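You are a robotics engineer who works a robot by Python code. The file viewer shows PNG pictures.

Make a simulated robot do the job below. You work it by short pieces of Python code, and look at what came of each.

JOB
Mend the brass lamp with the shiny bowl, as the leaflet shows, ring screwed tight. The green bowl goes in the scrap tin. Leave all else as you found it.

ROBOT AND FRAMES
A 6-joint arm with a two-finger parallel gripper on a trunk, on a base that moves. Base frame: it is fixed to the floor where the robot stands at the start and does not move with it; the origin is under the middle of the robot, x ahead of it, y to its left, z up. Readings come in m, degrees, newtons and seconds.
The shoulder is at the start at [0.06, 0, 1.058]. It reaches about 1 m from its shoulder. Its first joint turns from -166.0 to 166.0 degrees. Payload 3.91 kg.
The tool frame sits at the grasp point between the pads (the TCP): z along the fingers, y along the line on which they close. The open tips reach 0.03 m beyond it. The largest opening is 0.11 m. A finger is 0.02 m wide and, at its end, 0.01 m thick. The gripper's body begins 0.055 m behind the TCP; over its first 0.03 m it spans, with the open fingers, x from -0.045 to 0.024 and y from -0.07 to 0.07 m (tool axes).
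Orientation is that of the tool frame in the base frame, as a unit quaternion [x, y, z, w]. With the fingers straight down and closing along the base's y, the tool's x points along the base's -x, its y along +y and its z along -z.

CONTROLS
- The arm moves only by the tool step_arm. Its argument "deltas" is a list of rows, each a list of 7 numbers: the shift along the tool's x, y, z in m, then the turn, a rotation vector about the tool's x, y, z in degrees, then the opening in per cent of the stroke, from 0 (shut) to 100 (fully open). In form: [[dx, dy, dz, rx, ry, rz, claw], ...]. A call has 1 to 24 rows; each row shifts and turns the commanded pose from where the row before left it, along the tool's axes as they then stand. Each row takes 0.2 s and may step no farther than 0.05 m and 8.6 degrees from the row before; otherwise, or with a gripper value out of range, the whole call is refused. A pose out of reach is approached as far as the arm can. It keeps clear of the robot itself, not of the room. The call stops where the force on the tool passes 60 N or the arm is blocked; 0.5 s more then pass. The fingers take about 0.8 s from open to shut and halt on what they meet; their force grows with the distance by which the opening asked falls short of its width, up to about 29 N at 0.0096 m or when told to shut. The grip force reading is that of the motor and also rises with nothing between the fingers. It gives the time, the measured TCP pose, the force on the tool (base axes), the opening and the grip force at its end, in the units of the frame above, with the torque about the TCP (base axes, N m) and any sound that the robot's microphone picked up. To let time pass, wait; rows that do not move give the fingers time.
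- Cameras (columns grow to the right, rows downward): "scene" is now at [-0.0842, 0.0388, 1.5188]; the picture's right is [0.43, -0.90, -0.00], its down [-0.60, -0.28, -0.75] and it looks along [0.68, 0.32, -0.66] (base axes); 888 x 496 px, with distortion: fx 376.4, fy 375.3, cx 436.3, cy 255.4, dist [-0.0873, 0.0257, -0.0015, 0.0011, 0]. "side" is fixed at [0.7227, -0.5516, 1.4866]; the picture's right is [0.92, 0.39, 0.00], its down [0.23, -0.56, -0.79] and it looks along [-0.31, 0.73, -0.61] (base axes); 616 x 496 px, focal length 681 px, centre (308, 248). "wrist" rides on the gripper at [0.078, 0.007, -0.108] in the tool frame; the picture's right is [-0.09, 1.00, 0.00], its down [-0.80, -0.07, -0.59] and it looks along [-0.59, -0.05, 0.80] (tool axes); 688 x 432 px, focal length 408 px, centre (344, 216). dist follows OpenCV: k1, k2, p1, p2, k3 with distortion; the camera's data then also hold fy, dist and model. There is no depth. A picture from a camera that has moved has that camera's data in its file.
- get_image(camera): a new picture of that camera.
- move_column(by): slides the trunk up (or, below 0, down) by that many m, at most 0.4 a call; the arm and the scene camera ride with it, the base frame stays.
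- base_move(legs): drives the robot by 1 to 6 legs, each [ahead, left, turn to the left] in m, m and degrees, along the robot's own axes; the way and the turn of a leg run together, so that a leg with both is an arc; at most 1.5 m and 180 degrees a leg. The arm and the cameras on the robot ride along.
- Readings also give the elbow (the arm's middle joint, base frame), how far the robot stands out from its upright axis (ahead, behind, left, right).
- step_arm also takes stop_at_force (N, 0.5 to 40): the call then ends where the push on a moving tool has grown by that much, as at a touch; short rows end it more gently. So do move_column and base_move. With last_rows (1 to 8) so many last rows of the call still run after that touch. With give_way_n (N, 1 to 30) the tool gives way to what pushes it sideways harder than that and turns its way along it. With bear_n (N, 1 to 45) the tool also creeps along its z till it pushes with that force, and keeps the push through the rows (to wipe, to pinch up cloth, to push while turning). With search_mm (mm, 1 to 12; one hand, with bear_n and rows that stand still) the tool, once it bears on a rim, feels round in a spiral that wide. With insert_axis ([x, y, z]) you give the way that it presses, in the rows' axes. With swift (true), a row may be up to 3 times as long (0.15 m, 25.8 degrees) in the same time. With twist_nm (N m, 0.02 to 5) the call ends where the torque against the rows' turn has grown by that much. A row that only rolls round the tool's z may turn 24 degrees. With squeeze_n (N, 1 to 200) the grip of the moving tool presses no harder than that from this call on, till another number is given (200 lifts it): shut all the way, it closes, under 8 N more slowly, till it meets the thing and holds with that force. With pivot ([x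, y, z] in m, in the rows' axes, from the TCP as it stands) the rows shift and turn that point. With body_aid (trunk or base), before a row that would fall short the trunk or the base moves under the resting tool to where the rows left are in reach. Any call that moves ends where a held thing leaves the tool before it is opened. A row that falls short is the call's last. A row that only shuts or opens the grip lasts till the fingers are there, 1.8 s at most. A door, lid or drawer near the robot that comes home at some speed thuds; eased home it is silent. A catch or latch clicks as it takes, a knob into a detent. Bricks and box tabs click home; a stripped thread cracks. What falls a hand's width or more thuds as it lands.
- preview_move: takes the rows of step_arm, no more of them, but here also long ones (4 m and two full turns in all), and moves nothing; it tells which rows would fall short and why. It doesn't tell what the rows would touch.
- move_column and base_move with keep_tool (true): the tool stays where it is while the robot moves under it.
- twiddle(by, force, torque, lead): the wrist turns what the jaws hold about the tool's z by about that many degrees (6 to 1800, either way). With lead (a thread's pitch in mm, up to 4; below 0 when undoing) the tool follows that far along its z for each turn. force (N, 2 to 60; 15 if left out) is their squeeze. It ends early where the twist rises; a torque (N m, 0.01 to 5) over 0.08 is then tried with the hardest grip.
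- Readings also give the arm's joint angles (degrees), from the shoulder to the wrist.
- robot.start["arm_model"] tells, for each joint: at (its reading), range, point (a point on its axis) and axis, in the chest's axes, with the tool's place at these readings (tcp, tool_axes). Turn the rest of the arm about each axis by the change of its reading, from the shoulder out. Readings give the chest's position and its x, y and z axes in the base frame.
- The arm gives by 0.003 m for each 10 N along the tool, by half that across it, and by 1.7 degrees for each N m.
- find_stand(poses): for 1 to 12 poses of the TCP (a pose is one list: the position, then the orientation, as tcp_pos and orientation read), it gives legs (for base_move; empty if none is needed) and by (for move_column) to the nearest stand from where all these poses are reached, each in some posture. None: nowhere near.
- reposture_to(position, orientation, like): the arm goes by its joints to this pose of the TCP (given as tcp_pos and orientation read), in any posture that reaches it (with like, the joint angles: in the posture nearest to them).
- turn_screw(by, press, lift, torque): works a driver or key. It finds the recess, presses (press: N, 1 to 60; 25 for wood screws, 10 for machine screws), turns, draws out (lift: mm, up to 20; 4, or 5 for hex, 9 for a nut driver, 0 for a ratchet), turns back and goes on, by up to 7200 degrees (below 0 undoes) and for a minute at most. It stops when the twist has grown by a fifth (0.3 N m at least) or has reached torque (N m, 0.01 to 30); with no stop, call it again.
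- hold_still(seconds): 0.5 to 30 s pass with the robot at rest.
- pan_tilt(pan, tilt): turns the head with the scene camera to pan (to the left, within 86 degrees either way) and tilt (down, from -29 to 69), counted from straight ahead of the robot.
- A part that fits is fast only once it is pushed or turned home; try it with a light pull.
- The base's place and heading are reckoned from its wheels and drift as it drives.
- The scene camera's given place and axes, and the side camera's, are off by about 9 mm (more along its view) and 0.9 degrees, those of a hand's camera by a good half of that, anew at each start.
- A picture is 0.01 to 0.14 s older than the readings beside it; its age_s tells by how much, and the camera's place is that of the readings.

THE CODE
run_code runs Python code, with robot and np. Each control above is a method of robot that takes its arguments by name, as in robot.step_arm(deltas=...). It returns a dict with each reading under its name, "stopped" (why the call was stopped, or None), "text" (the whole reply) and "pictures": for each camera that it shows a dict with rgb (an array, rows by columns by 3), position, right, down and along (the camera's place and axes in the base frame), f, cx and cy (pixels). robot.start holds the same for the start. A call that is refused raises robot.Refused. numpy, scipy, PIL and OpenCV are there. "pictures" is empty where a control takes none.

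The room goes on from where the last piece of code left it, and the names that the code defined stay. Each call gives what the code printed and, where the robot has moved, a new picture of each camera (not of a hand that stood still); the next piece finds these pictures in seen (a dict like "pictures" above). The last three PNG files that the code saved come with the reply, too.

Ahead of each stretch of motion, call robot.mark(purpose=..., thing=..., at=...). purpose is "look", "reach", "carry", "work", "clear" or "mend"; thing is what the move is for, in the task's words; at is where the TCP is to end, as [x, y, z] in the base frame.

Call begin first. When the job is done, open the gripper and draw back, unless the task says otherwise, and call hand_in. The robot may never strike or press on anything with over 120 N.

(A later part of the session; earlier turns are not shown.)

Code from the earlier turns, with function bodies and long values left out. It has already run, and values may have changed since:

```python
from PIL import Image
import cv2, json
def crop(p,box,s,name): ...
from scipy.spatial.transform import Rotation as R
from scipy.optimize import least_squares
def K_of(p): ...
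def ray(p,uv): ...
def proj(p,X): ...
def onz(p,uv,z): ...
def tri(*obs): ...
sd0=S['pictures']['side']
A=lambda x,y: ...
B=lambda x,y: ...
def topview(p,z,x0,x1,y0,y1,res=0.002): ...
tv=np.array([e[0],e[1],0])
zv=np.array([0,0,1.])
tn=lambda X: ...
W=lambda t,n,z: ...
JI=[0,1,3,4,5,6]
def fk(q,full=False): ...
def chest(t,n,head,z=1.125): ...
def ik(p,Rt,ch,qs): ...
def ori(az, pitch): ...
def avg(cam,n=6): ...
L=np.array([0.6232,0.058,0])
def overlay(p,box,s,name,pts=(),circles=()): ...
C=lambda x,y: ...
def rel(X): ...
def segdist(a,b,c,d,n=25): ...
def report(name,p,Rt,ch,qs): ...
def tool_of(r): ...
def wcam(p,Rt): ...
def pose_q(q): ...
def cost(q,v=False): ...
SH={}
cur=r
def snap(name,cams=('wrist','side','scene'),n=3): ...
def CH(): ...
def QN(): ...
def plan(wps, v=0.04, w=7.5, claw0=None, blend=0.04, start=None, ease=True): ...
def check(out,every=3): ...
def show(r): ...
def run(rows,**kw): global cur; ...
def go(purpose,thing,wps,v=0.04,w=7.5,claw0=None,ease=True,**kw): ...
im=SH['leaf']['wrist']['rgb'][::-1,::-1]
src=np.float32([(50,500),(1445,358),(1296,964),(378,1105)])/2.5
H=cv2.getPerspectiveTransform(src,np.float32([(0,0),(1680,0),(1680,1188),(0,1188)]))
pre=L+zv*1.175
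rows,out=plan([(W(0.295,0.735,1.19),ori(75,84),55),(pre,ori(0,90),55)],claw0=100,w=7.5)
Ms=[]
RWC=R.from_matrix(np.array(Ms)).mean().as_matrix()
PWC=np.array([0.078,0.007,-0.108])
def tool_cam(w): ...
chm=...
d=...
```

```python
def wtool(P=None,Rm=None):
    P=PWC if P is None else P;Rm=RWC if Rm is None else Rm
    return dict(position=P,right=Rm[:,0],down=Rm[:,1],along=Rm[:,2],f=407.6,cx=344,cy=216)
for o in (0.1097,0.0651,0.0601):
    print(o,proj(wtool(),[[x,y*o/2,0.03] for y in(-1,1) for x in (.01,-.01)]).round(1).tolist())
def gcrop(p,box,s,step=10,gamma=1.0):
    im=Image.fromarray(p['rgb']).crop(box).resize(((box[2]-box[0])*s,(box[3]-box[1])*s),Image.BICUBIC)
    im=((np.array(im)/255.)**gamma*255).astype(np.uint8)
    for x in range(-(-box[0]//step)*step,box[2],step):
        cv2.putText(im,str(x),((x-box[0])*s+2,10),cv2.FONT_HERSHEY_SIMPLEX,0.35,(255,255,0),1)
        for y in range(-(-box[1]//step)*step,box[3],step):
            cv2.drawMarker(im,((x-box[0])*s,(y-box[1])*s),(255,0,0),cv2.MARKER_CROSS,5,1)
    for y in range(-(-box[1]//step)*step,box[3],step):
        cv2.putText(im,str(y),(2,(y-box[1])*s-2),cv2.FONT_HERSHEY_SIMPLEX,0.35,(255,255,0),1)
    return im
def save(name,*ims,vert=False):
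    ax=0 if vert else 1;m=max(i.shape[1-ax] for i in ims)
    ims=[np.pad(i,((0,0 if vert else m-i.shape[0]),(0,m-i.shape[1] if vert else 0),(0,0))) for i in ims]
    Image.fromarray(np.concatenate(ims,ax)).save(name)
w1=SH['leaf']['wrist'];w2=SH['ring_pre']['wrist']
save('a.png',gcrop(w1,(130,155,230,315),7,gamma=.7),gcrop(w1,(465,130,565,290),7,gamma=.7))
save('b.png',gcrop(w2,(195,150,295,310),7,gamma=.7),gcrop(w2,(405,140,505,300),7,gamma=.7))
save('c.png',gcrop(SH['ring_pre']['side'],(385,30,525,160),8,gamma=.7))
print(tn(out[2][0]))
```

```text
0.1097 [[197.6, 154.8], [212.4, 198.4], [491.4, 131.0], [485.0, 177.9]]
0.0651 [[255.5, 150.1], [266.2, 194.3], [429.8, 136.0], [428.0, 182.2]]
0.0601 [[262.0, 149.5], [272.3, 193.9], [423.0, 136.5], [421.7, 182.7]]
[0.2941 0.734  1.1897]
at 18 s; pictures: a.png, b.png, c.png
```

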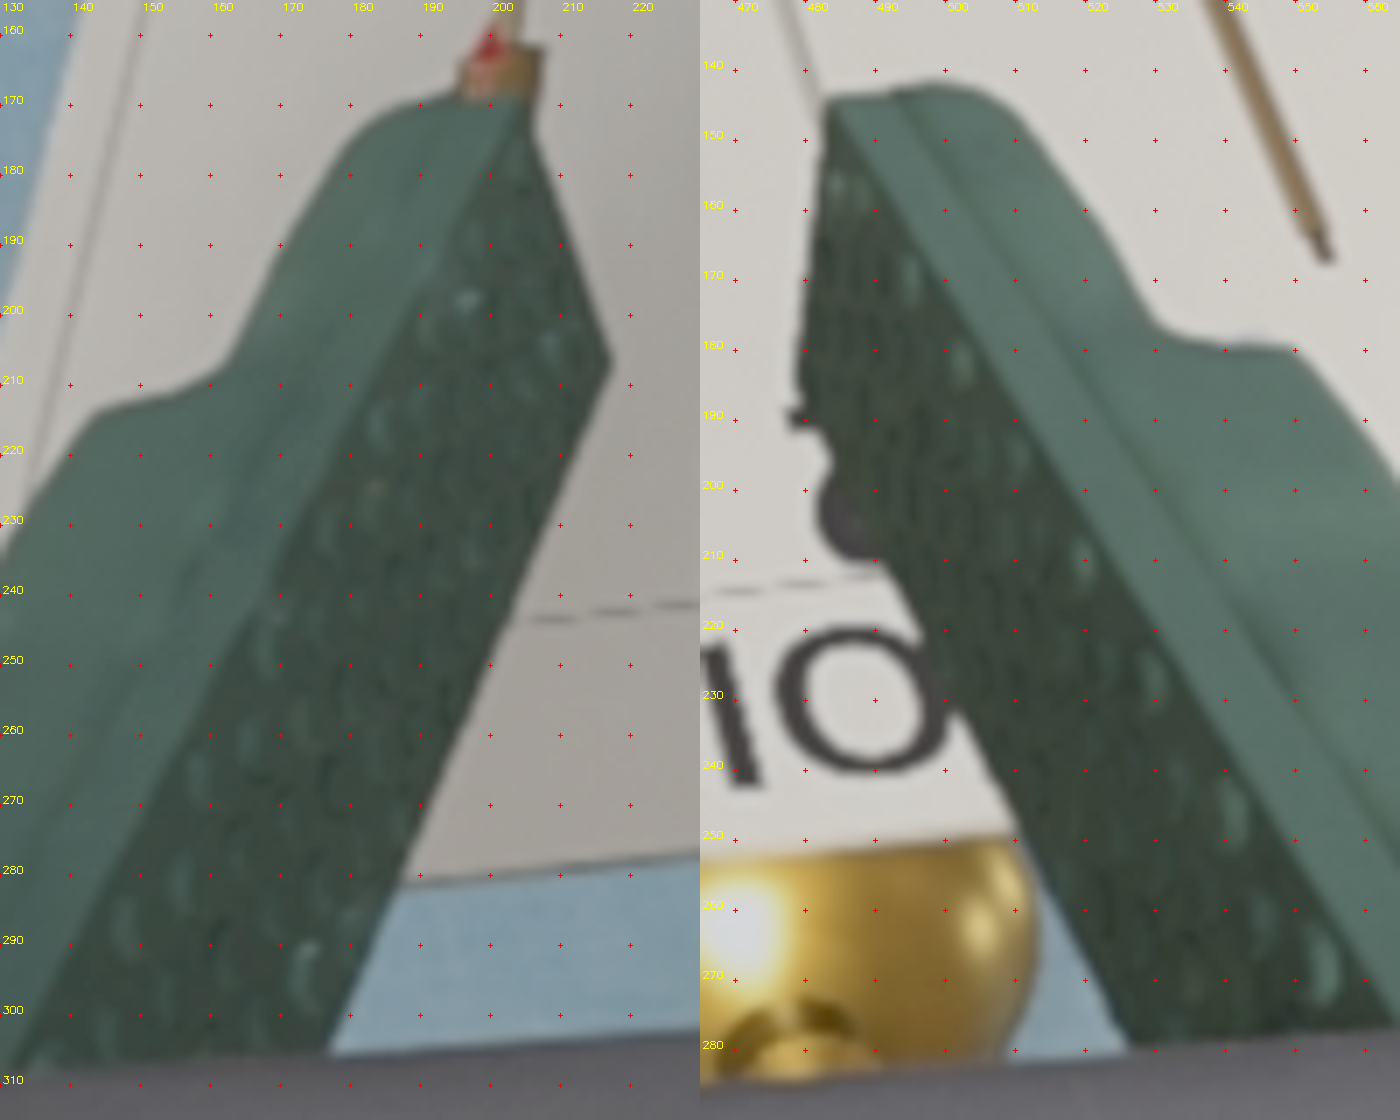

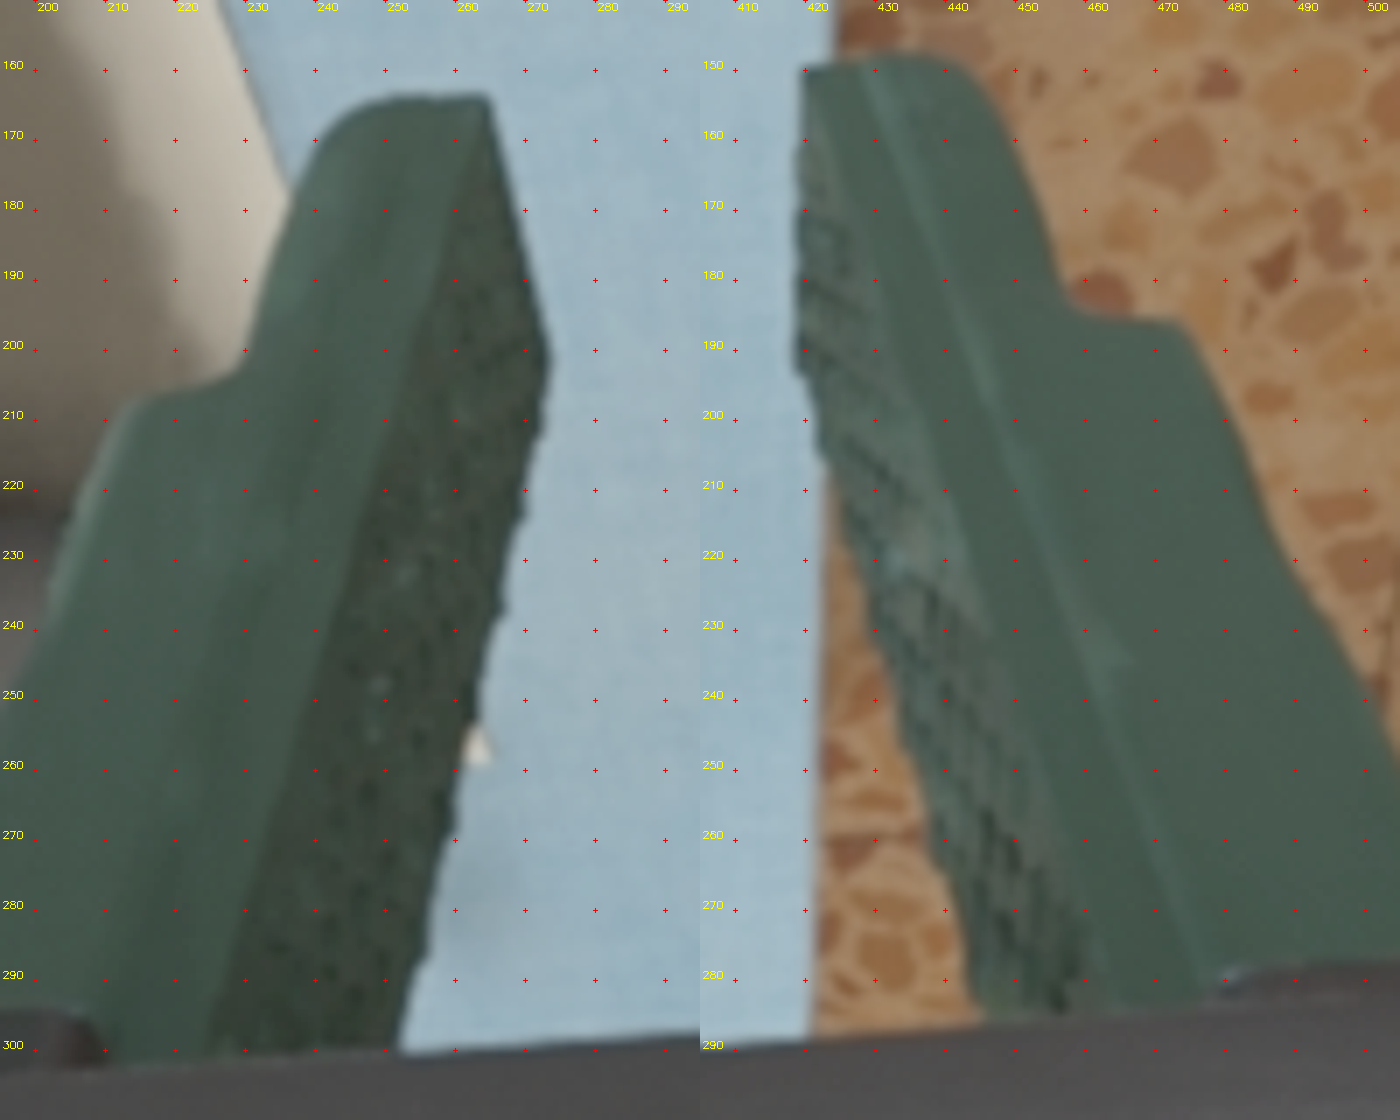

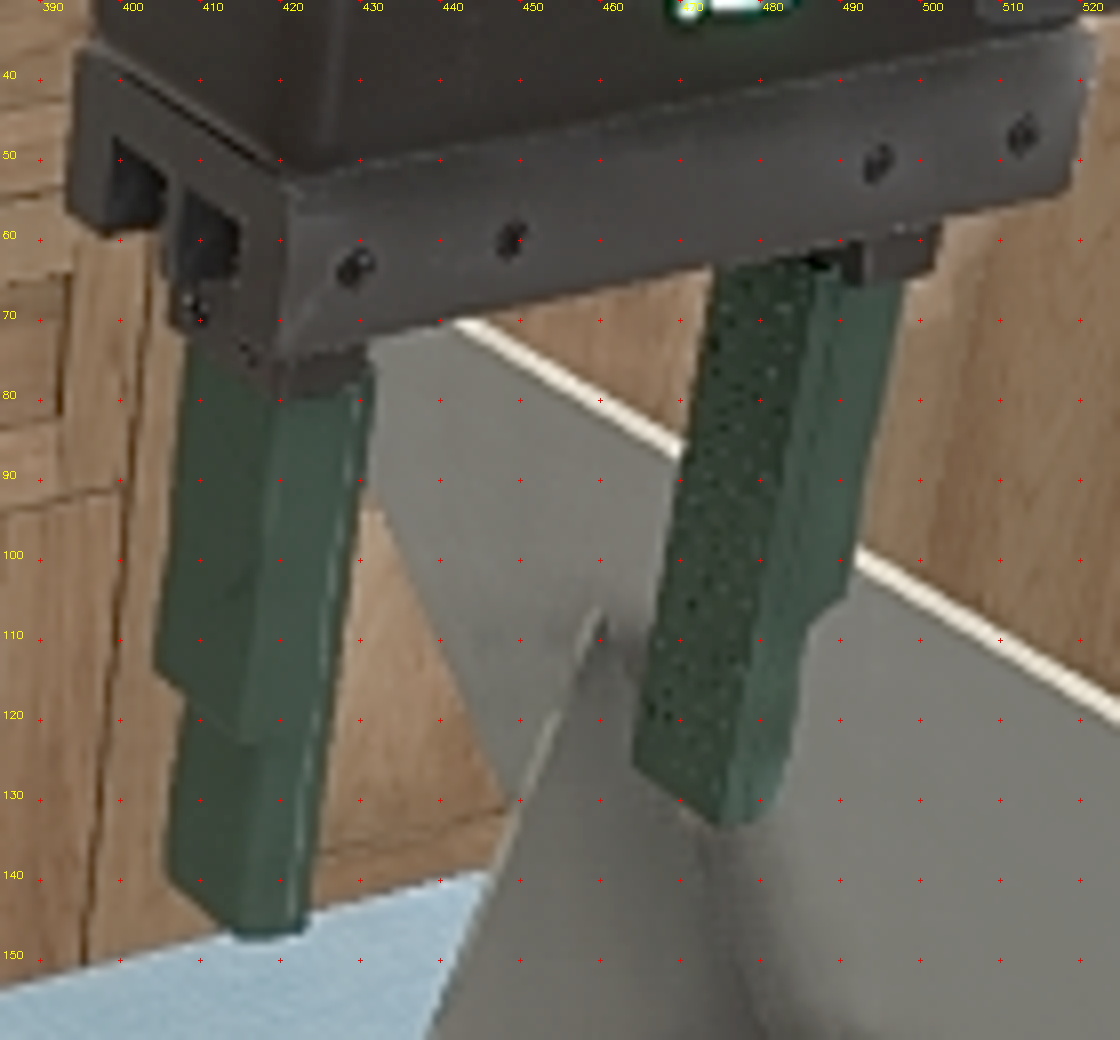

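```python
def pose_est(d):
    p_,R_=tool_of(d['r']);pc,Rc=tool_cam(d['wrist']);a,b=fk(np.array(d['r']['joint angles'])[JI])
    pf=chm[1]@a+chm[0];pf[2]+=d['r']['chest position'][2]-chm[0][2];Rf=chm[1]@b
    dc=np.array(d['r']['chest position'])-chm[0];dc[2]=0
    return (p_+pc-dc+pf)/3,R.from_matrix(np.array([R_,Rc,Rf])).mean().as_matrix()
# observations: (snap or None, cam, name, uv)
TOOLPTS=dict(s1=lambda g,o:[g[1],-g[3],g[4]],s2=lambda g,o:[g[1],-g[2],g[4]],s3=lambda g,o:[g[1],g[2],g[4]],s4=lambda g,o:[g[1],g[3],g[4]],
  Lp=lambda g,o:[g[0],-o/2-g[5],.03],Lm=lambda g,o:[-g[0],-o/2-g[5],.03],Rp=lambda g,o:[g[0],o/2+g[5],.03],Rm=lambda g,o:[-g[0],o/2+g[5],.03])
OB=[('leaf','wrist','Lp',(205.2,168.7)),('leaf','wrist','Lm',(217.7,206.5)),('leaf','wrist','Rp',(482.8,144.2)),('leaf','wrist','Rm',(478.5,185.5)),
('ring_pre','wrist','Lp',(264.6,163.4)),('ring_pre','wrist','Lm',(273.8,201)),('ring_pre','wrist','Rp',(419.3,149.7)),('ring_pre','wrist','Rm',(418.5,190)),
('ring_pre','wrist','s1',(107.8,341.8)),('ring_pre','wrist','s2',(209,334.8)),('ring_pre','wrist','s3',(466.5,317.3)),('ring_pre','wrist','s4',(577.3,310)),
('ring_pre','side','s4',(429.3,63.5)),('ring_pre','side','s3',(448.8,60)),('ring_pre','side','s2',(494.7,50.3)),('ring_pre','side','s1',(512.8,46.7)),
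('ring_pre','side','Lm',(464,125.5)),('ring_pre','side','Lp',(475.5,133.5)),('ring_pre','side','Rp',(423.5,146)),
('stand','side','w90',C(690,745)),('stand','side','w330',C(408,1095)),
('ring_pre','wrist','w90',(194+268/4,130/4)),('ring_pre','wrist','w330',(194+738/4,358/4)),
('leaf2','wrist','w330',(688-191/2,432-327/2)),('leaf2','wrist','w90',(688-299/2,432-429/2)),
('ring_pre','wrist','sh',(194+812/4,393/4)),('stand','side','sh',C(357,560)),
('leaf','wrist','ltr',(688-50/2.5,432-500/2.5)),('leaf2','wrist','ltr',(688-25/2,432-706/2)),
('leaf2','wrist','ltl',(688-1162/2,432-282/2)),('stand','side','ltl',(416.5,54)),
('leaf','wrist','lbl',(688-1296/2.5,432-964/2.5)),('leaf2','wrist','lbl',(688-1111/2,432-758/2)),
('stand','side','eb',(555,356)),('stand','wrist','eb',(541.5,160)),
('stand','side','gf',(521,314)),('stand','wrist','gf',(611,159)),('ring_pre','wrist','gf',(177,43.5))]
EDG=[(0.1097,1,-1,(134,308)),(0.1097,-1,-1,(177,305.5)),(0.1097,1,1,(565,276)),(0.1097,-1,1,(526.3,279.8)),(0.0601,1,-1,(224.3,302)),(0.0601,-1,-1,(252,300.3)),(0.0601,1,1,(464.5,284)),(0.0601,-1,1,(444.5,286))]
RS0=R.from_matrix(np.stack([sd0['right'],sd0['down'],sd0['along']],1)).as_matrix()
def pin(P,Rm,f,c,X):
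    x=Rm.T@(np.array(X)-P);return f*x[:2]/x[2]+c
def camd(P,Rm,f,cx,cy,rgb=None): return dict(position=P,right=Rm[:,0],down=Rm[:,1],along=Rm[:,2],f=f,cx=cx,cy=cy,rgb=rgb)
def BA(verbose=True):
    global CAL
    sn=sorted({o[0] for o in OB});pn=sorted({o[2] for o in OB if o[2] not in TOOLPTS})
    PE={s:pose_est(SH[s]) for s in sn}
    X0=[tri(*[(SH[o[0]][o[1]],o[3]) for o in OB if o[2]==n])[0] for n in pn]
    g0=np.array([0.009,0.024,0.022,0.041,-0.066,0])
    x0=np.r_[np.zeros(12),g0,np.zeros(6*len(sn)),np.ravel(X0)]
    rv=lambda a:R.from_rotvec(a).as_matrix()
    def un(x):
        return dict(wp=PWC+x[:3],wr=rv(x[3:6])@RWC,sp=sd0['position']+x[6:9],sr=rv(x[9:12])@RS0,g=x[12:18],
          T={s:(PE[s][0]+x[18+6*i:21+6*i],rv(x[21+6*i:24+6*i])@PE[s][1]) for i,s in enumerate(sn)},X=dict(zip(pn,x[18+6*len(sn):].reshape(-1,3))))
    def res(x):
        c=un(x);o_=[]
        for s,cam,n,uv in OB:
            p,Rt=c['T'][s]
            X=p+Rt@TOOLPTS[n](c['g'],SH[s]['r']['opening']) if n in TOOLPTS else c['X'][n]
            u=pin(p+Rt@c['wp'],Rt@c['wr'],407.6,[344,216],X) if cam=='wrist' else pin(c['sp'],c['sr'],681.4,[308,248],X)
            o_+=list((u-uv)/0.7)
        for o,sx,sy,uv in EDG:
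            a,b=[pin(c['wp'],c['wr'],407.6,[344,216],[sx*c['g'][0],sy*(o/2+c['g'][5]),z]) for z in(.03,-.04)]
            d=(b-a)/np.linalg.norm(b-a);e=np.array(uv)-a;o_.append((d[0]*e[1]-d[1]*e[0])/0.8)
        o_+=list(x[:3]/.004)+list(x[3:6]/.007)+list(x[6:9]/.01)+list(x[9:12]/.015)+list((x[12:18]-g0)/[.002,.01,.02,.02,.02,.0005])
        o_+=list((x[18:18+6*len(sn)].reshape(-1,6)/[.0009,.0009,.0006,.0015,.0015,.0015]).ravel())
        return np.array(o_)
    s=least_squares(res,x0,x_scale=0.001);CAL=un(s.x)
    if verbose:
        print('wrist',s.x[:3],np.degrees(s.x[3:6]),'side',s.x[6:9],np.degrees(s.x[9:12]),'g',CAL['g'])
        rr=s.fun[:2*len(OB)].reshape(-1,2)*.7
        print('rms',rr.std(),[(o[:3],e.round(1).tolist()) for o,e in zip(OB,rr) if np.abs(e).max()>1.0],s.fun[2*len(OB):2*len(OB)+8].round(1))
        for n in pn: print(n,tn(CAL['X'][n]))
        for k in sn: print(k,tn(CAL['T'][k][0]),tn(PE[k][0]))
BA()
def SC(d=None): return camd(CAL['sp'],CAL['sr'],681.4,308,248,None if d is None else d['side']['rgb'])
def TP(name): return CAL['T'][name] if name in CAL['T'] else pose_est(SH[name])
def WCm(name):
    p,Rt=TP(name);return camd(p+Rt@CAL['wp'],Rt@CAL['wr'],407.6,344,216,SH[name]['wrist']['rgb'])
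def WT(name=None): return camd(CAL['wp'],CAL['wr'],407.6,344,216,None if name is None else SH[name]['wrist']['rgb'])
X,e_=tri((SC(),C(472,350)),(WCm('ring_pre'),(194+571/4,266/4)));print('nut top',tn(X),e_)
X,e_=tri((SC(),C(499,195)),(WCm('ring_pre'),(194+568/4,335/4)));print('ring c',tn(X),e_)
```

```text
wrist [ 0.0071  0.0021 -0.0073] [-0.176   0.7078  1.1355] side [-0.0795 -0.0411 -0.0687] [  4.3893   4.1399 -10.2967] g [ 0.0091  0.0182  0.0268  0.0487 -0.0604  0.0007]
rms 7.451469473039768 [(('leaf', 'wrist', 'Lp'), [0.9, 3.4]), (('leaf', 'wrist', 'Lm'), [1.2, 2.0]), (('ring_pre', 'wrist', 'Lp'), [1.3, 2.8]), (('ring_pre', 'wrist', 'Lm'), [1.4, 2.3]), (('ring_pre', 'wrist', 'Rp'), [-0.4, 1.5]), (('ring_pre', 'wrist', 's4'), [1.2, -1.6]), (('ring_pre', 'side', 's4'), [2.3, 1.9]), (('ring_pre', 'side', 's2'), [-3.6, -2.2]), (('ring_pre', 'side', 's1'), [-5.7, -3.3]), (('ring_pre', 'side', 'Lm'), [0.7, 5.4]), (('ring_pre', 'side', 'Lp'), [2.7, 2.5]), (('ring_pre', 'side', 'Rp'), [10.4, 6.7]), (('stand', 'side', 'w90'), [6.4, 14.4]), (('stand', 'side', 'w330'), [-10.2, -21.3]), (('ring_pre', 'wrist', 'w90'), [4.6, 21.7]), (('ring_pre', 'wrist', 'w330'), [-7.5, -32.9]), (('leaf2', 'wrist', 'w330'), [-26.7, 13.0]), (('leaf2', 'wrist', 'w90'), [16.8, -7.4]), (('ring_pre', 'wrist', 'sh'), [-3.5, -4.5]), (('stand', 'side', 'sh'), [-8.6, -4.1]), (('leaf', 'wrist', 'ltr'), [-1.4, 1.5]), (('leaf2', 'wrist', 'ltr'), [0.7, -1.4]), (('leaf2', 'wrist', 'ltl'), [0.9, -1.7]), (('stand', 'side', 'ltl'), [-3.2, -4.1]), (('leaf2', 'wrist', 'lbl'), [-0.4, 1.1]), (('stand', 'side', 'eb'), [3.1, 2.3]), (('stand', 'wrist', 'eb'), [3.5, -0.4]), (('stand', 'side', 'gf'), [4.5, 0.7]), (('stand', 'wrist', 'gf'), [-0.4, 3.3]), (('ring_pre', 'wrist', 'gf'), [5.2, 1.9])] [-2.8 -0.3 -0.2  2.  -1.8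 -0.4 -2.1  1.9]
eb [0.479  0.649  0.7934]
gf [0.4341 0.6266 0.8505]
lbl [0.0837 0.8242 0.8744]
ltl [0.1164 0.7039 1.122 ]
ltr [0.459  0.694  1.0857]
sh [0.4271 0.43   1.0321]
w330 [0.4305 0.4398 0.9513]
w90 [0.437  0.5262 0.9361]
leaf [0.2577 0.7772 1.19  ] [0.2605 0.7802 1.1905]
leaf2 [0.2854 0.7329 1.1904] [0.2946 0.7315 1.1918]
ring_pre [0.4331 0.4616 1.1744] [0.4173 0.4625 1.1739]
stand [0.7197 0.4641 1.1375] [0.7233 0.4609 1.1359]
nut top [0.4471 0.4577 1.0595] [0.0095, 0.0095]
ring c [0.4469 0.4589 1.0853] [0.008, 0.008]
at 18 s; pictures: none, as the robot has not moved
```

```python
OB=[o for o in OB if not (o[:3] in [('ring_pre','wrist','w330'),('stand','side','sh')])]
OB+=[('ring_pre','wrist','w210',(194+738/4,358/4)),('stand','side','w210',C(80,703)),('stand','side','sh',C(178,372))]
BA()
X,e_=tri((SC(),C(472,350)),(WCm('ring_pre'),(194+571/4,266/4)));print('nut top',tn(X),e_)
X,e_=tri((SC(),C(499,195)),(WCm('ring_pre'),(194+568/4,335/4)));print('ring c',tn(X),e_)
print(tn(np.mean([CAL['X'][k] for k in('w90','w210','w330')],0)))
```

```text
wrist [ 0.0092  0.0002 -0.0059] [-0.504  -0.3302  0.3701] side [ 0.0102 -0.0037 -0.0018] [-1.1539 -0.487   0.3158] g [ 0.0094  0.0241  0.0247  0.0451 -0.0641  0.0007]
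rms 0.34548390732353595 [(('stand', 'side', 'gf'), [-1.3, -0.1])] [-2.2  0.1 -0.9 -0.   0.2  0.6 -0.6  1.6]
eb [0.4886 0.6417 0.8048]
gf [0.4038 0.6489 0.8056]
lbl [0.062  0.8127 0.8116]
ltl [0.0603 0.6595 1.059 ]
ltr [0.4839 0.6845 1.067 ]
sh [0.4066 0.4286 1.0359]
w210 [0.3792 0.4345 0.9436]
w330 [0.4852 0.433  0.9452]
w90 [0.4347 0.5238 0.946 ]
leaf [0.2604 0.7801 1.1905] [0.2605 0.7802 1.1905]
leaf2 [0.2941 0.7315 1.1917] [0.2946 0.7315 1.1918]
ring_pre [0.4181 0.4622 1.1739] [0.4173 0.4625 1.1739]
stand [0.7229 0.4612 1.1361] [0.7233 0.4609 1.1359]
nut top [0.4335 0.4641 1.0474] [0.0, 0.0]
ring c [0.4337 0.4644 1.0766] [0.0002, 0.0002]
[0.4331 0.4638 0.9449]
at 18 s; pictures: none, as the robot has not moved
```

```python
def now():
    d=dict(r=cur,wrist=robot.get_image(camera='wrist')['pictures']['wrist']);return pose_est(d)
def go(purpose,thing,wps,v=0.04,w=7.5,claw0=None,ease=True,start=None,**kw):
    rows,out=plan(wps,v,w,claw0,ease=ease,start=now() if start is None else start)
    robot.mark(purpose=purpose,thing=thing,at=[float(x) for x in wps[-1][0]])
    return run(rows,**kw)
go('reach','ring',[(W(0.4335,0.4641,1.135),ori(0,90),55),(W(0.4335,0.4641,1.105),ori(0,90),55)],v=0.02,start=TP('ring_pre'))
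d=snap('ring1',n=4)
save('a.png',gcrop(d['wrist'],(240,10,450,230),6))
save('b.png',gcrop(d['side'],(385,90,530,260),7,gamma=.7))
p,Rt=pose_est(d);print(tn(p))
for n in TOOLPTS: print(n,proj(SC(),p+Rt@TOOLPTS[n](CAL['g'],cur['opening'])).round(1))
for n in ('w90','w210','w330','sh','gf'): print(n,proj(WCm('ring1'),CAL['X'][n]).round(1))
```

```text
stop: None | t 19.7 tcp(t,n,z) [0.4338 0.4639 1.1052] z [-0.003 -0.003 -1.   ] y [-0.001 -1.     0.003] F [0.3 0.1 0.3] M [0.02, 0.01, 0.0] open 0.0601 grip 0.0 q [-10.1, 14.8, 0.0, 107.6, 0.2, 57.7, -79.5] chest z 1.1179
    joints allow a turn about the tool's z of: [250.0, -90.0]
[0.4343 0.4645 1.1058]
s1 [512.2 120.4]
s2 [495.  124.5]
s3 [451.5 134.9]
s4 [433.  139.3]
Lp [475.7 196.5]
Lm [465.5 187.6]
Rp [426.3 210.3]
Rm [416.7 200.8]
w90 [253.4  83.2]
w210 [388.6 143.5]
w330 [385.8 -17.7]
sh [415.7 176. ]
gf [161.3  78.9]
at 20 s; pictures: scene, wrist, side, a.png, b.png
```

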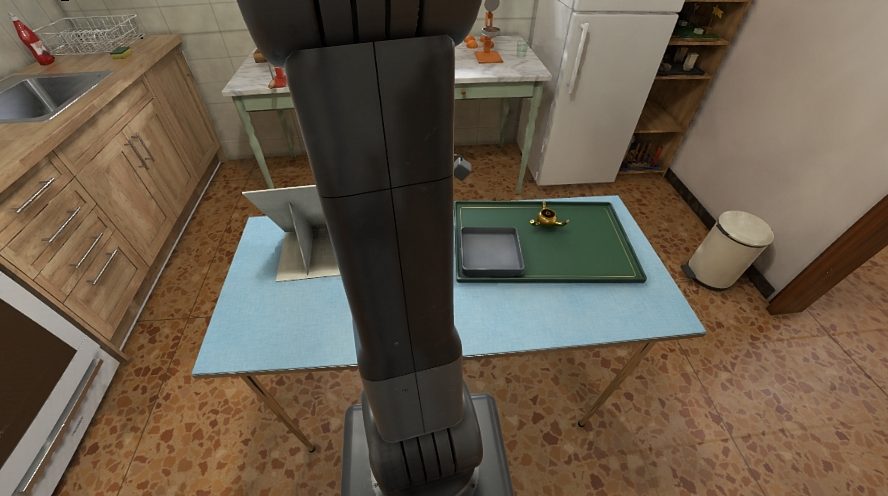

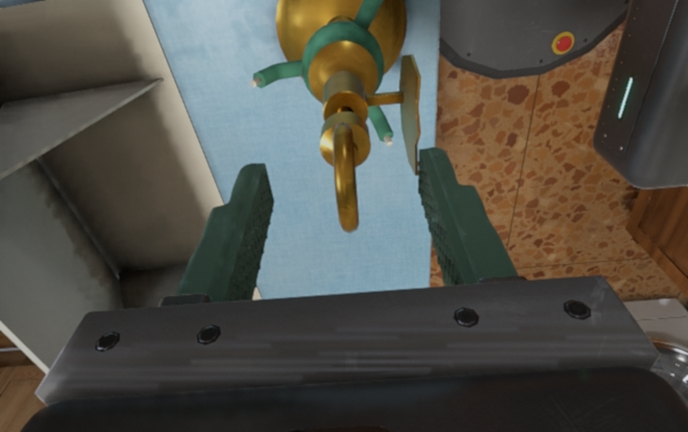

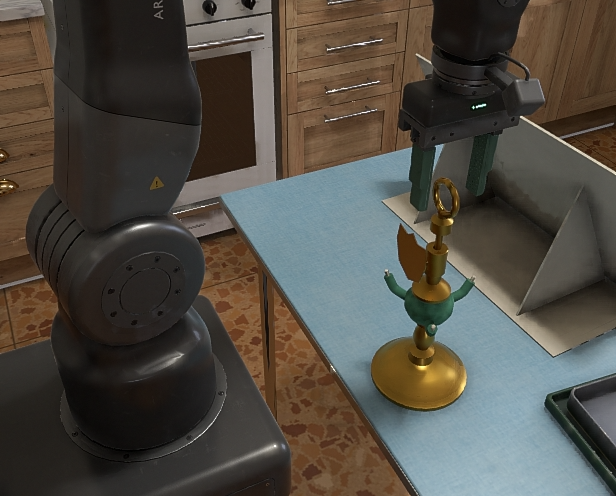

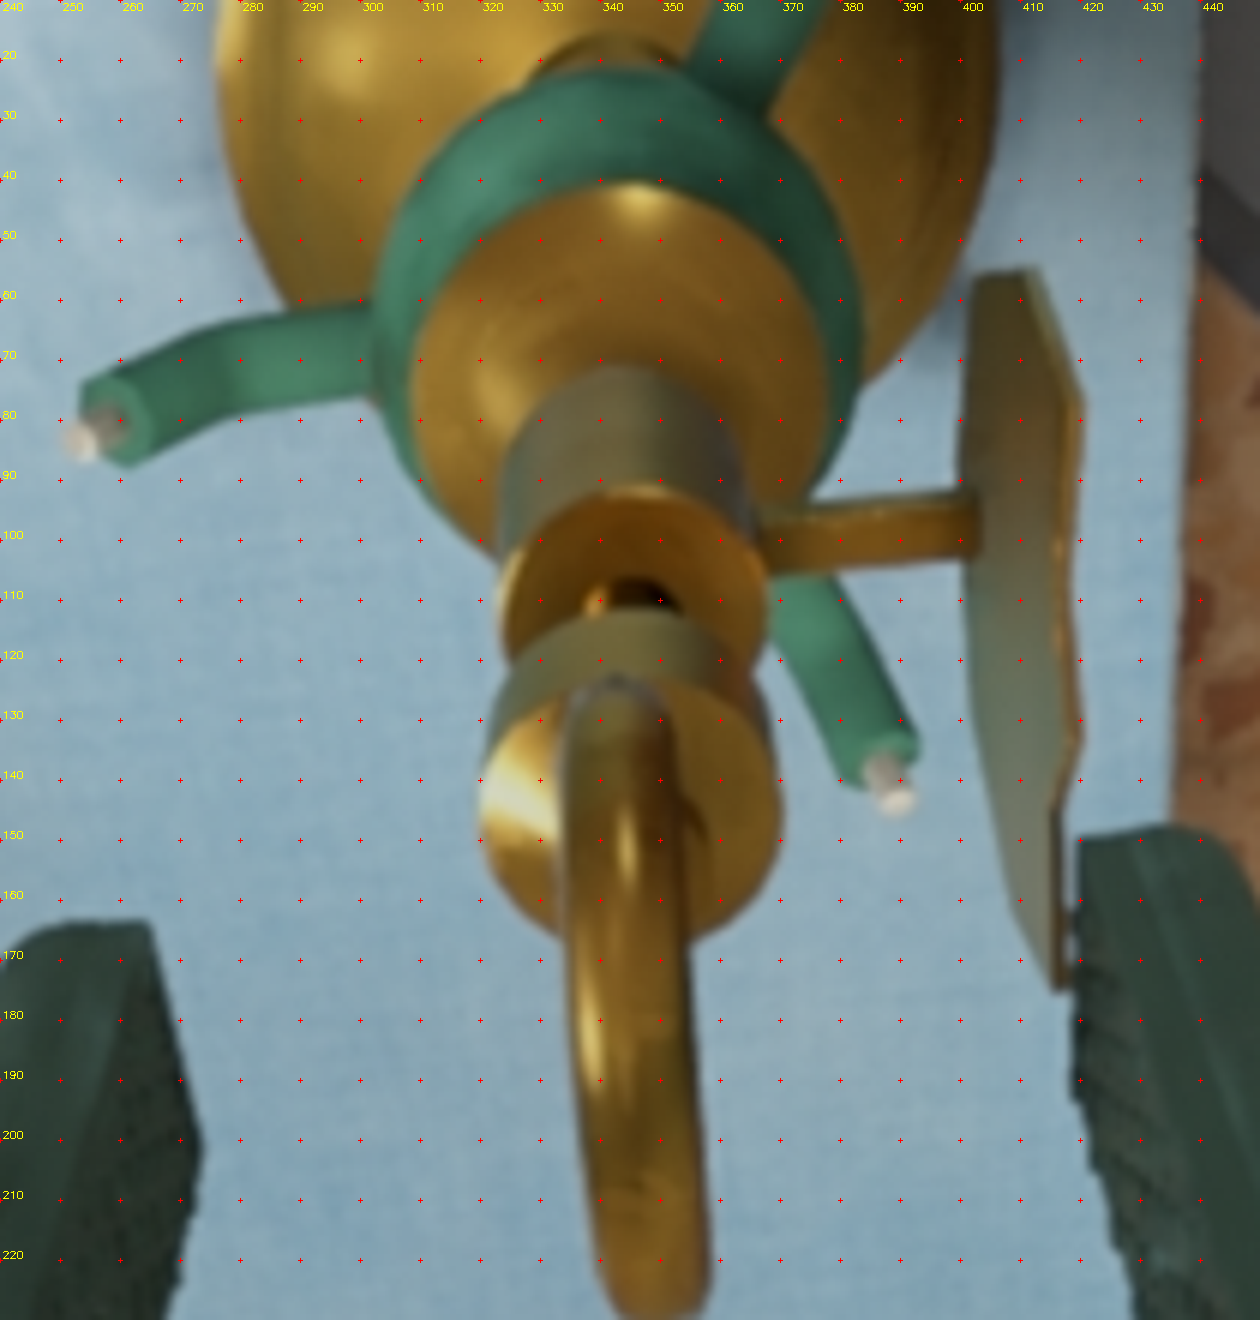

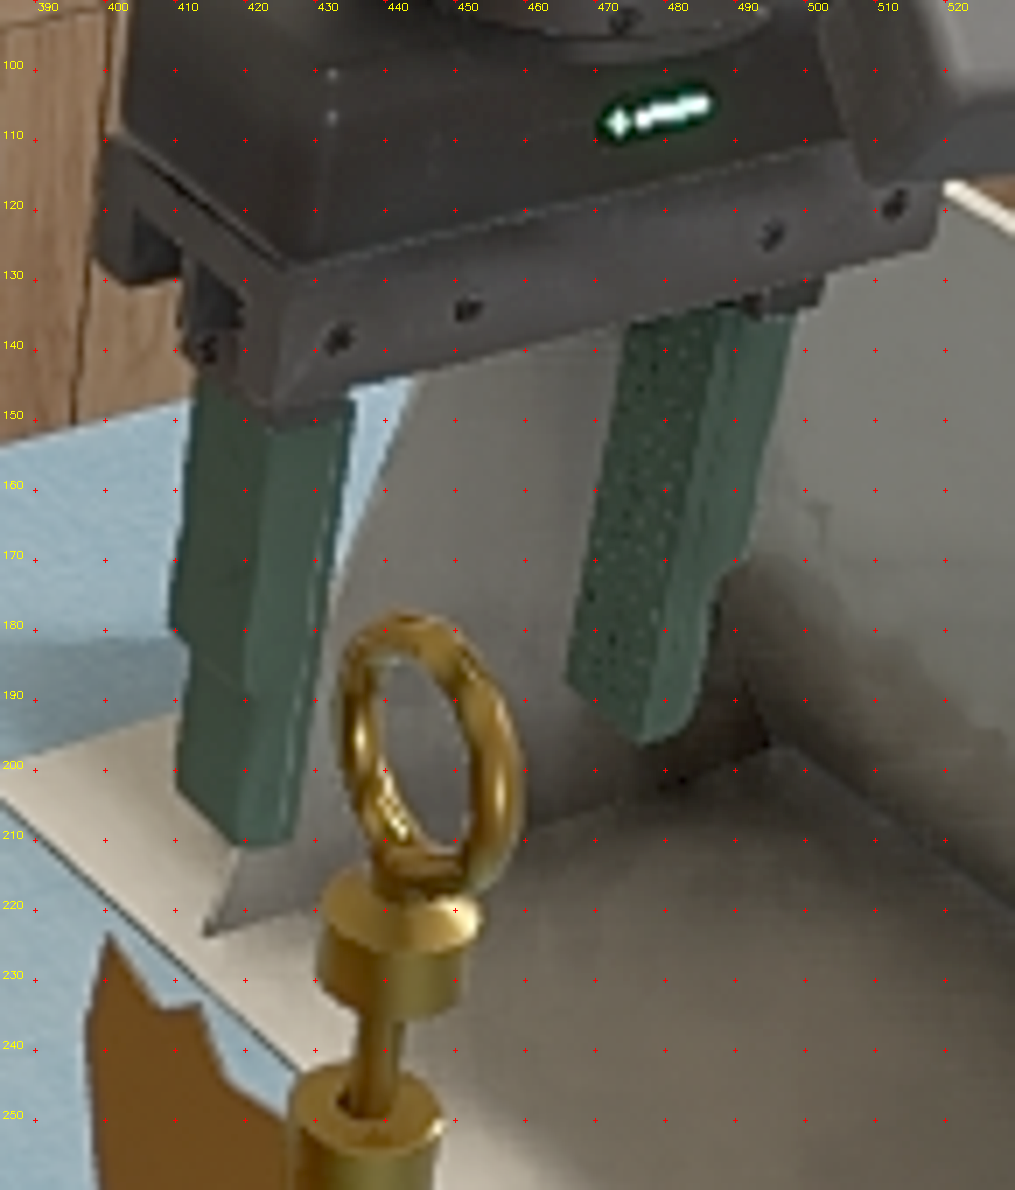

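```python
OB+=[('ring1','side',n,uv) for n,uv in dict(s1=(512.8,119.3),s2=(495.3,123.7),s3=(451.8,134.2),s4=(433.5,138.5),Lp=(476.3,196.5),Lm=(465.8,187.5),Rp=(426.7,209.8)).items()]
OB+=[('ring1','wrist',n,uv) for n,uv in dict(w90=(253.5,83.7),w210=(389.3,143.2),sh=(416,175.8),gf=(162,79.5),nut=(345,146)).items()]
OB+=[('ring_pre','wrist','nut',(194+571/4,266/4)),('stand','side','nut',(442.3,219.8))]
BA()
def rings(p,box,s,circ,gamma=0.8,pts=()):
    im=gcrop(p,box,s,step=1000,gamma=gamma)
    for c,rad in circ:
        a=np.linspace(0,2*np.pi,72);u=(proj(p,np.array(c)+rad*np.stack([np.cos(a),np.sin(a),0*a],1))-box[:2])*s
        for x in u[::2]: cv2.circle(im,tuple(x.astype(int).tolist()),1,(255,0,255),-1)
    for X in pts: cv2.drawMarker(im,tuple(((proj(p,X)-box[:2])*s).astype(int).tolist()),(0,255,255),cv2.MARKER_CROSS,9,1)
    return im
LA=CAL['X']['nut']*[1,1,0]
prof=[(1.0545,.0055),(1.0475,.011),(1.0375,.011),(1.008,.0115),(0.977,.0115),(0.965,.009),(0.947,.022),(0.925,.028),(0.808,.061)]
cs=[(LA+zv*z,r_) for z,r_ in prof]
rp=[LA+zv*1.0766+.0225*(np.cos(a)*tv+np.sin(a)*zv) for a in np.linspace(0,6.283,13)]
save('a.png',rings(SC(SH['stand']),(365,170,490,415),5,cs,pts=rp),rings(WCm('ring1'),(260,0,430,245),5,cs,pts=rp))
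```

```text
wrist [ 0.0092  0.0002 -0.0061] [-0.5048 -0.3101  0.3769] side [ 0.0099 -0.0045 -0.0027] [-1.0813 -0.4739  0.2863] g [ 0.0094  0.024   0.0248  0.0451 -0.0642  0.0007]
rms 0.3145222568743952 [(('stand', 'side', 'w90'), [1.1, -0.2]), (('stand', 'side', 'gf'), [-1.4, -0.1])] [-2.1  0.1 -0.9 -0.1  0.2  0.5 -0.6  1.6]
eb [0.4886 0.6415 0.8049]
gf [0.4037 0.6487 0.8058]
lbl [0.0621 0.8129 0.8121]
ltl [0.0603 0.6597 1.0592]
ltr [0.4838 0.6846 1.0672]
nut [0.4337 0.4638 1.0475]
sh [0.4066 0.4285 1.0357]
w210 [0.3795 0.4342 0.9437]
w330 [0.4852 0.4328 0.9451]
w90 [0.4347 0.5239 0.946 ]
leaf [0.2604 0.7801 1.1905] [0.2605 0.7802 1.1905]
leaf2 [0.2941 0.7315 1.1917] [0.2946 0.7315 1.1918]
ring1 [0.4344 0.4647 1.106 ] [0.4343 0.4645 1.1058]
ring_pre [0.4181 0.4621 1.1736] [0.4173 0.4625 1.1739]
stand [0.7228 0.4612 1.1361] [0.7233 0.4609 1.1359]
at 20 s; pictures: a.png
```

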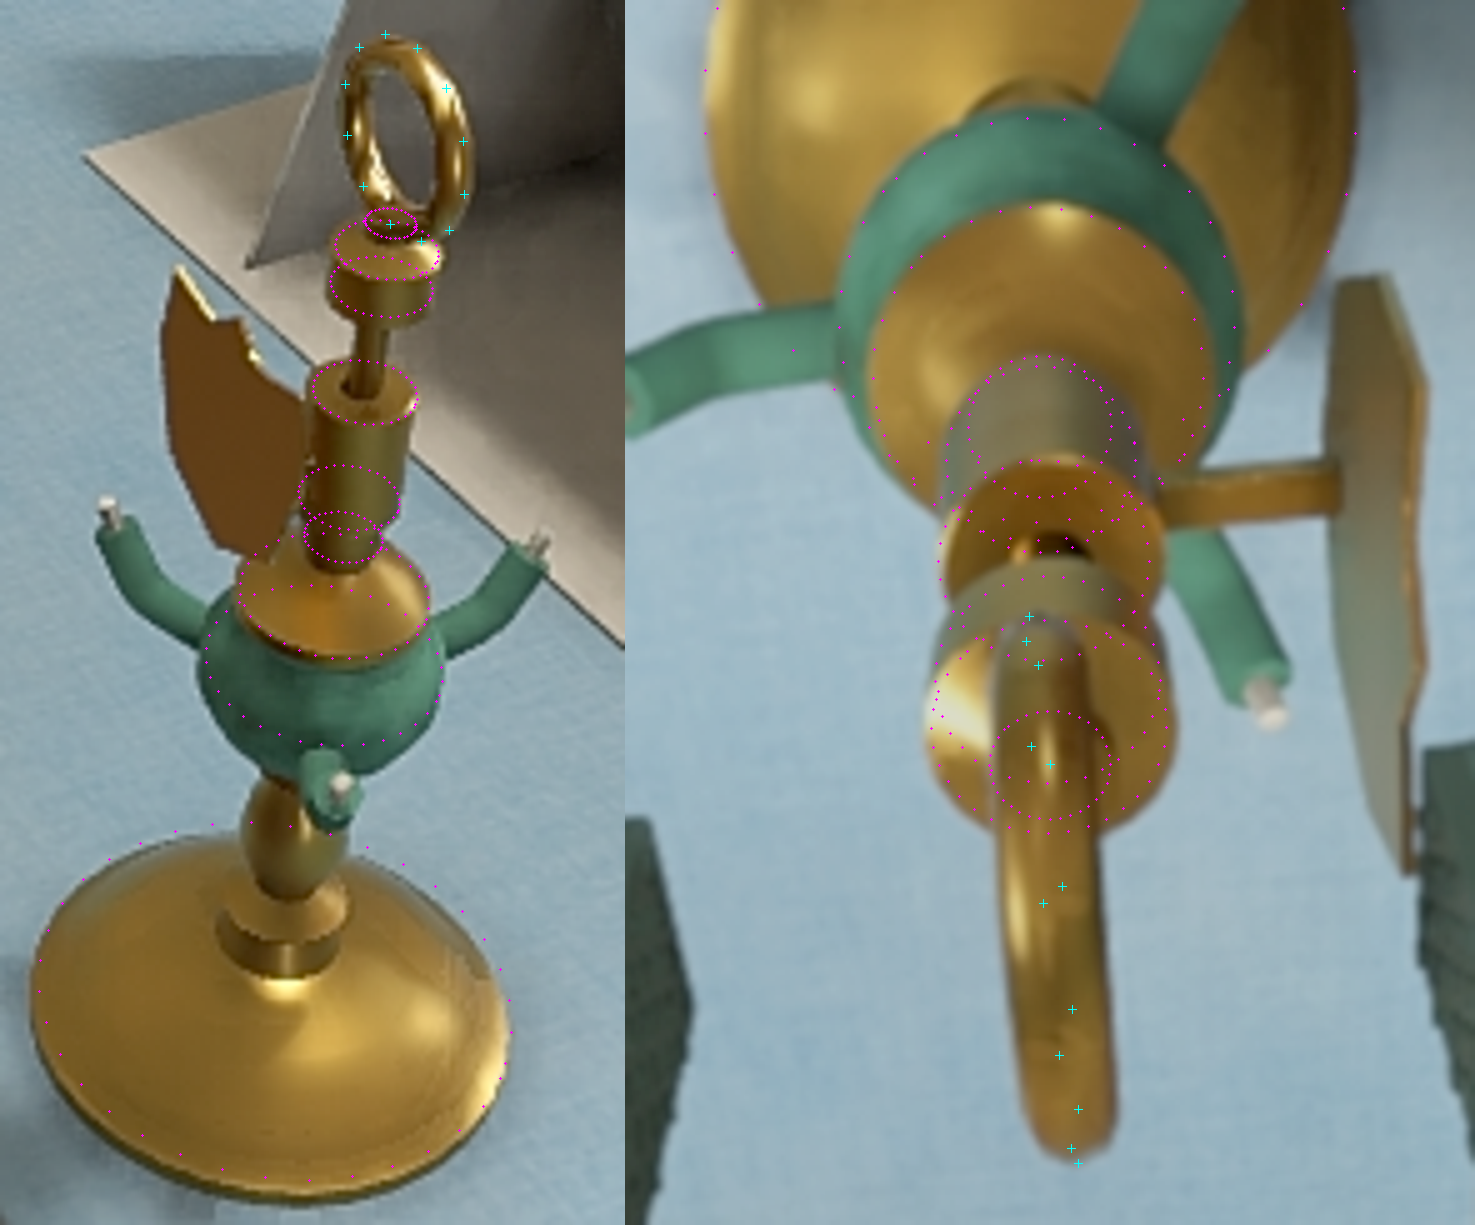

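```python
def rollrows(deg,step,claw,dz=0.):
    n=int(np.ceil(abs(deg)/step));return [[0,0,dz/n,0,0,deg/n,claw]]*n
go('reach','ring',[(LA+zv*1.0878,ori(-1.5,90),25)],v=0.01,claw0=55,start=TP('ring1'))
run([[0,0,0,0,0,0,0]])
d=snap('ring_g0',cams=('wrist','side'))
robot.mark(purpose='work',thing='ring',at=(LA+zv*1.0878).tolist())
run(rollrows(-30,5,0),twist_nm=0.8)
d=snap('ring_t0',cams=('wrist','side'))
save('a.png',*[gcrop(SH[k]['side'],(365,150,500,415),4,step=20) for k in('ring1','ring_g0','ring_t0')])
save('b.png',*[gcrop(SH[k]['wrist'],(240,10,450,300),3,step=20) for k in('ring_g0','ring_t0')])
```

```text
stop: None | t 20.8 tcp(t,n,z) [0.4349 0.4635 1.0873] z [-0.002 -0.005 -1.   ] y [-0.022 -1.     0.005] F [-0.7 -0.5  0.6] M [0.03, 0.01, 0.04] open 0.028 grip 0.0 q [-10.1, 16.7, 0.0, 109.2, 0.2, 54.3, -78.3] chest z 1.1179
    joints allow a turn about the tool's z of: [250.0, -90.0]
stop: None | t 21.6 tcp(t,n,z) [0.434  0.4637 1.0898] z [ 0.     0.004 -1.   ] y [-0.022 -1.    -0.004] F [-0.4 -0.6  6.8] M [-0.1, 0.1, -0.01] open 0.0076 grip 28.8 q [-10.2, 16.4, 0.0, 109.2, 0.0, 54.2, -78.2] chest z 1.118
    mean force: [-0.39, 0.03, 3.99]
    joints allow a turn about the tool's z of: [250.0, -90.0]
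stop: None | t 23.2 tcp(t,n,z) [0.4334 0.4647 1.0889] z [ 0.001 -0.002 -1.   ] y [ 0.479 -0.878  0.002] F [4.  1.1 7.7] M [-0.01, 0.01, 0.0] open 0.0077 grip 28.8 q [-10.3, 16.4, 0.0, 109.1, 0.0, 54.4, -107.8] chest z 1.1179
    joints allow a turn about the tool's z of: [280.0, -60.0]
at 23 s; pictures: scene, wrist, side, a.png, b.png
```

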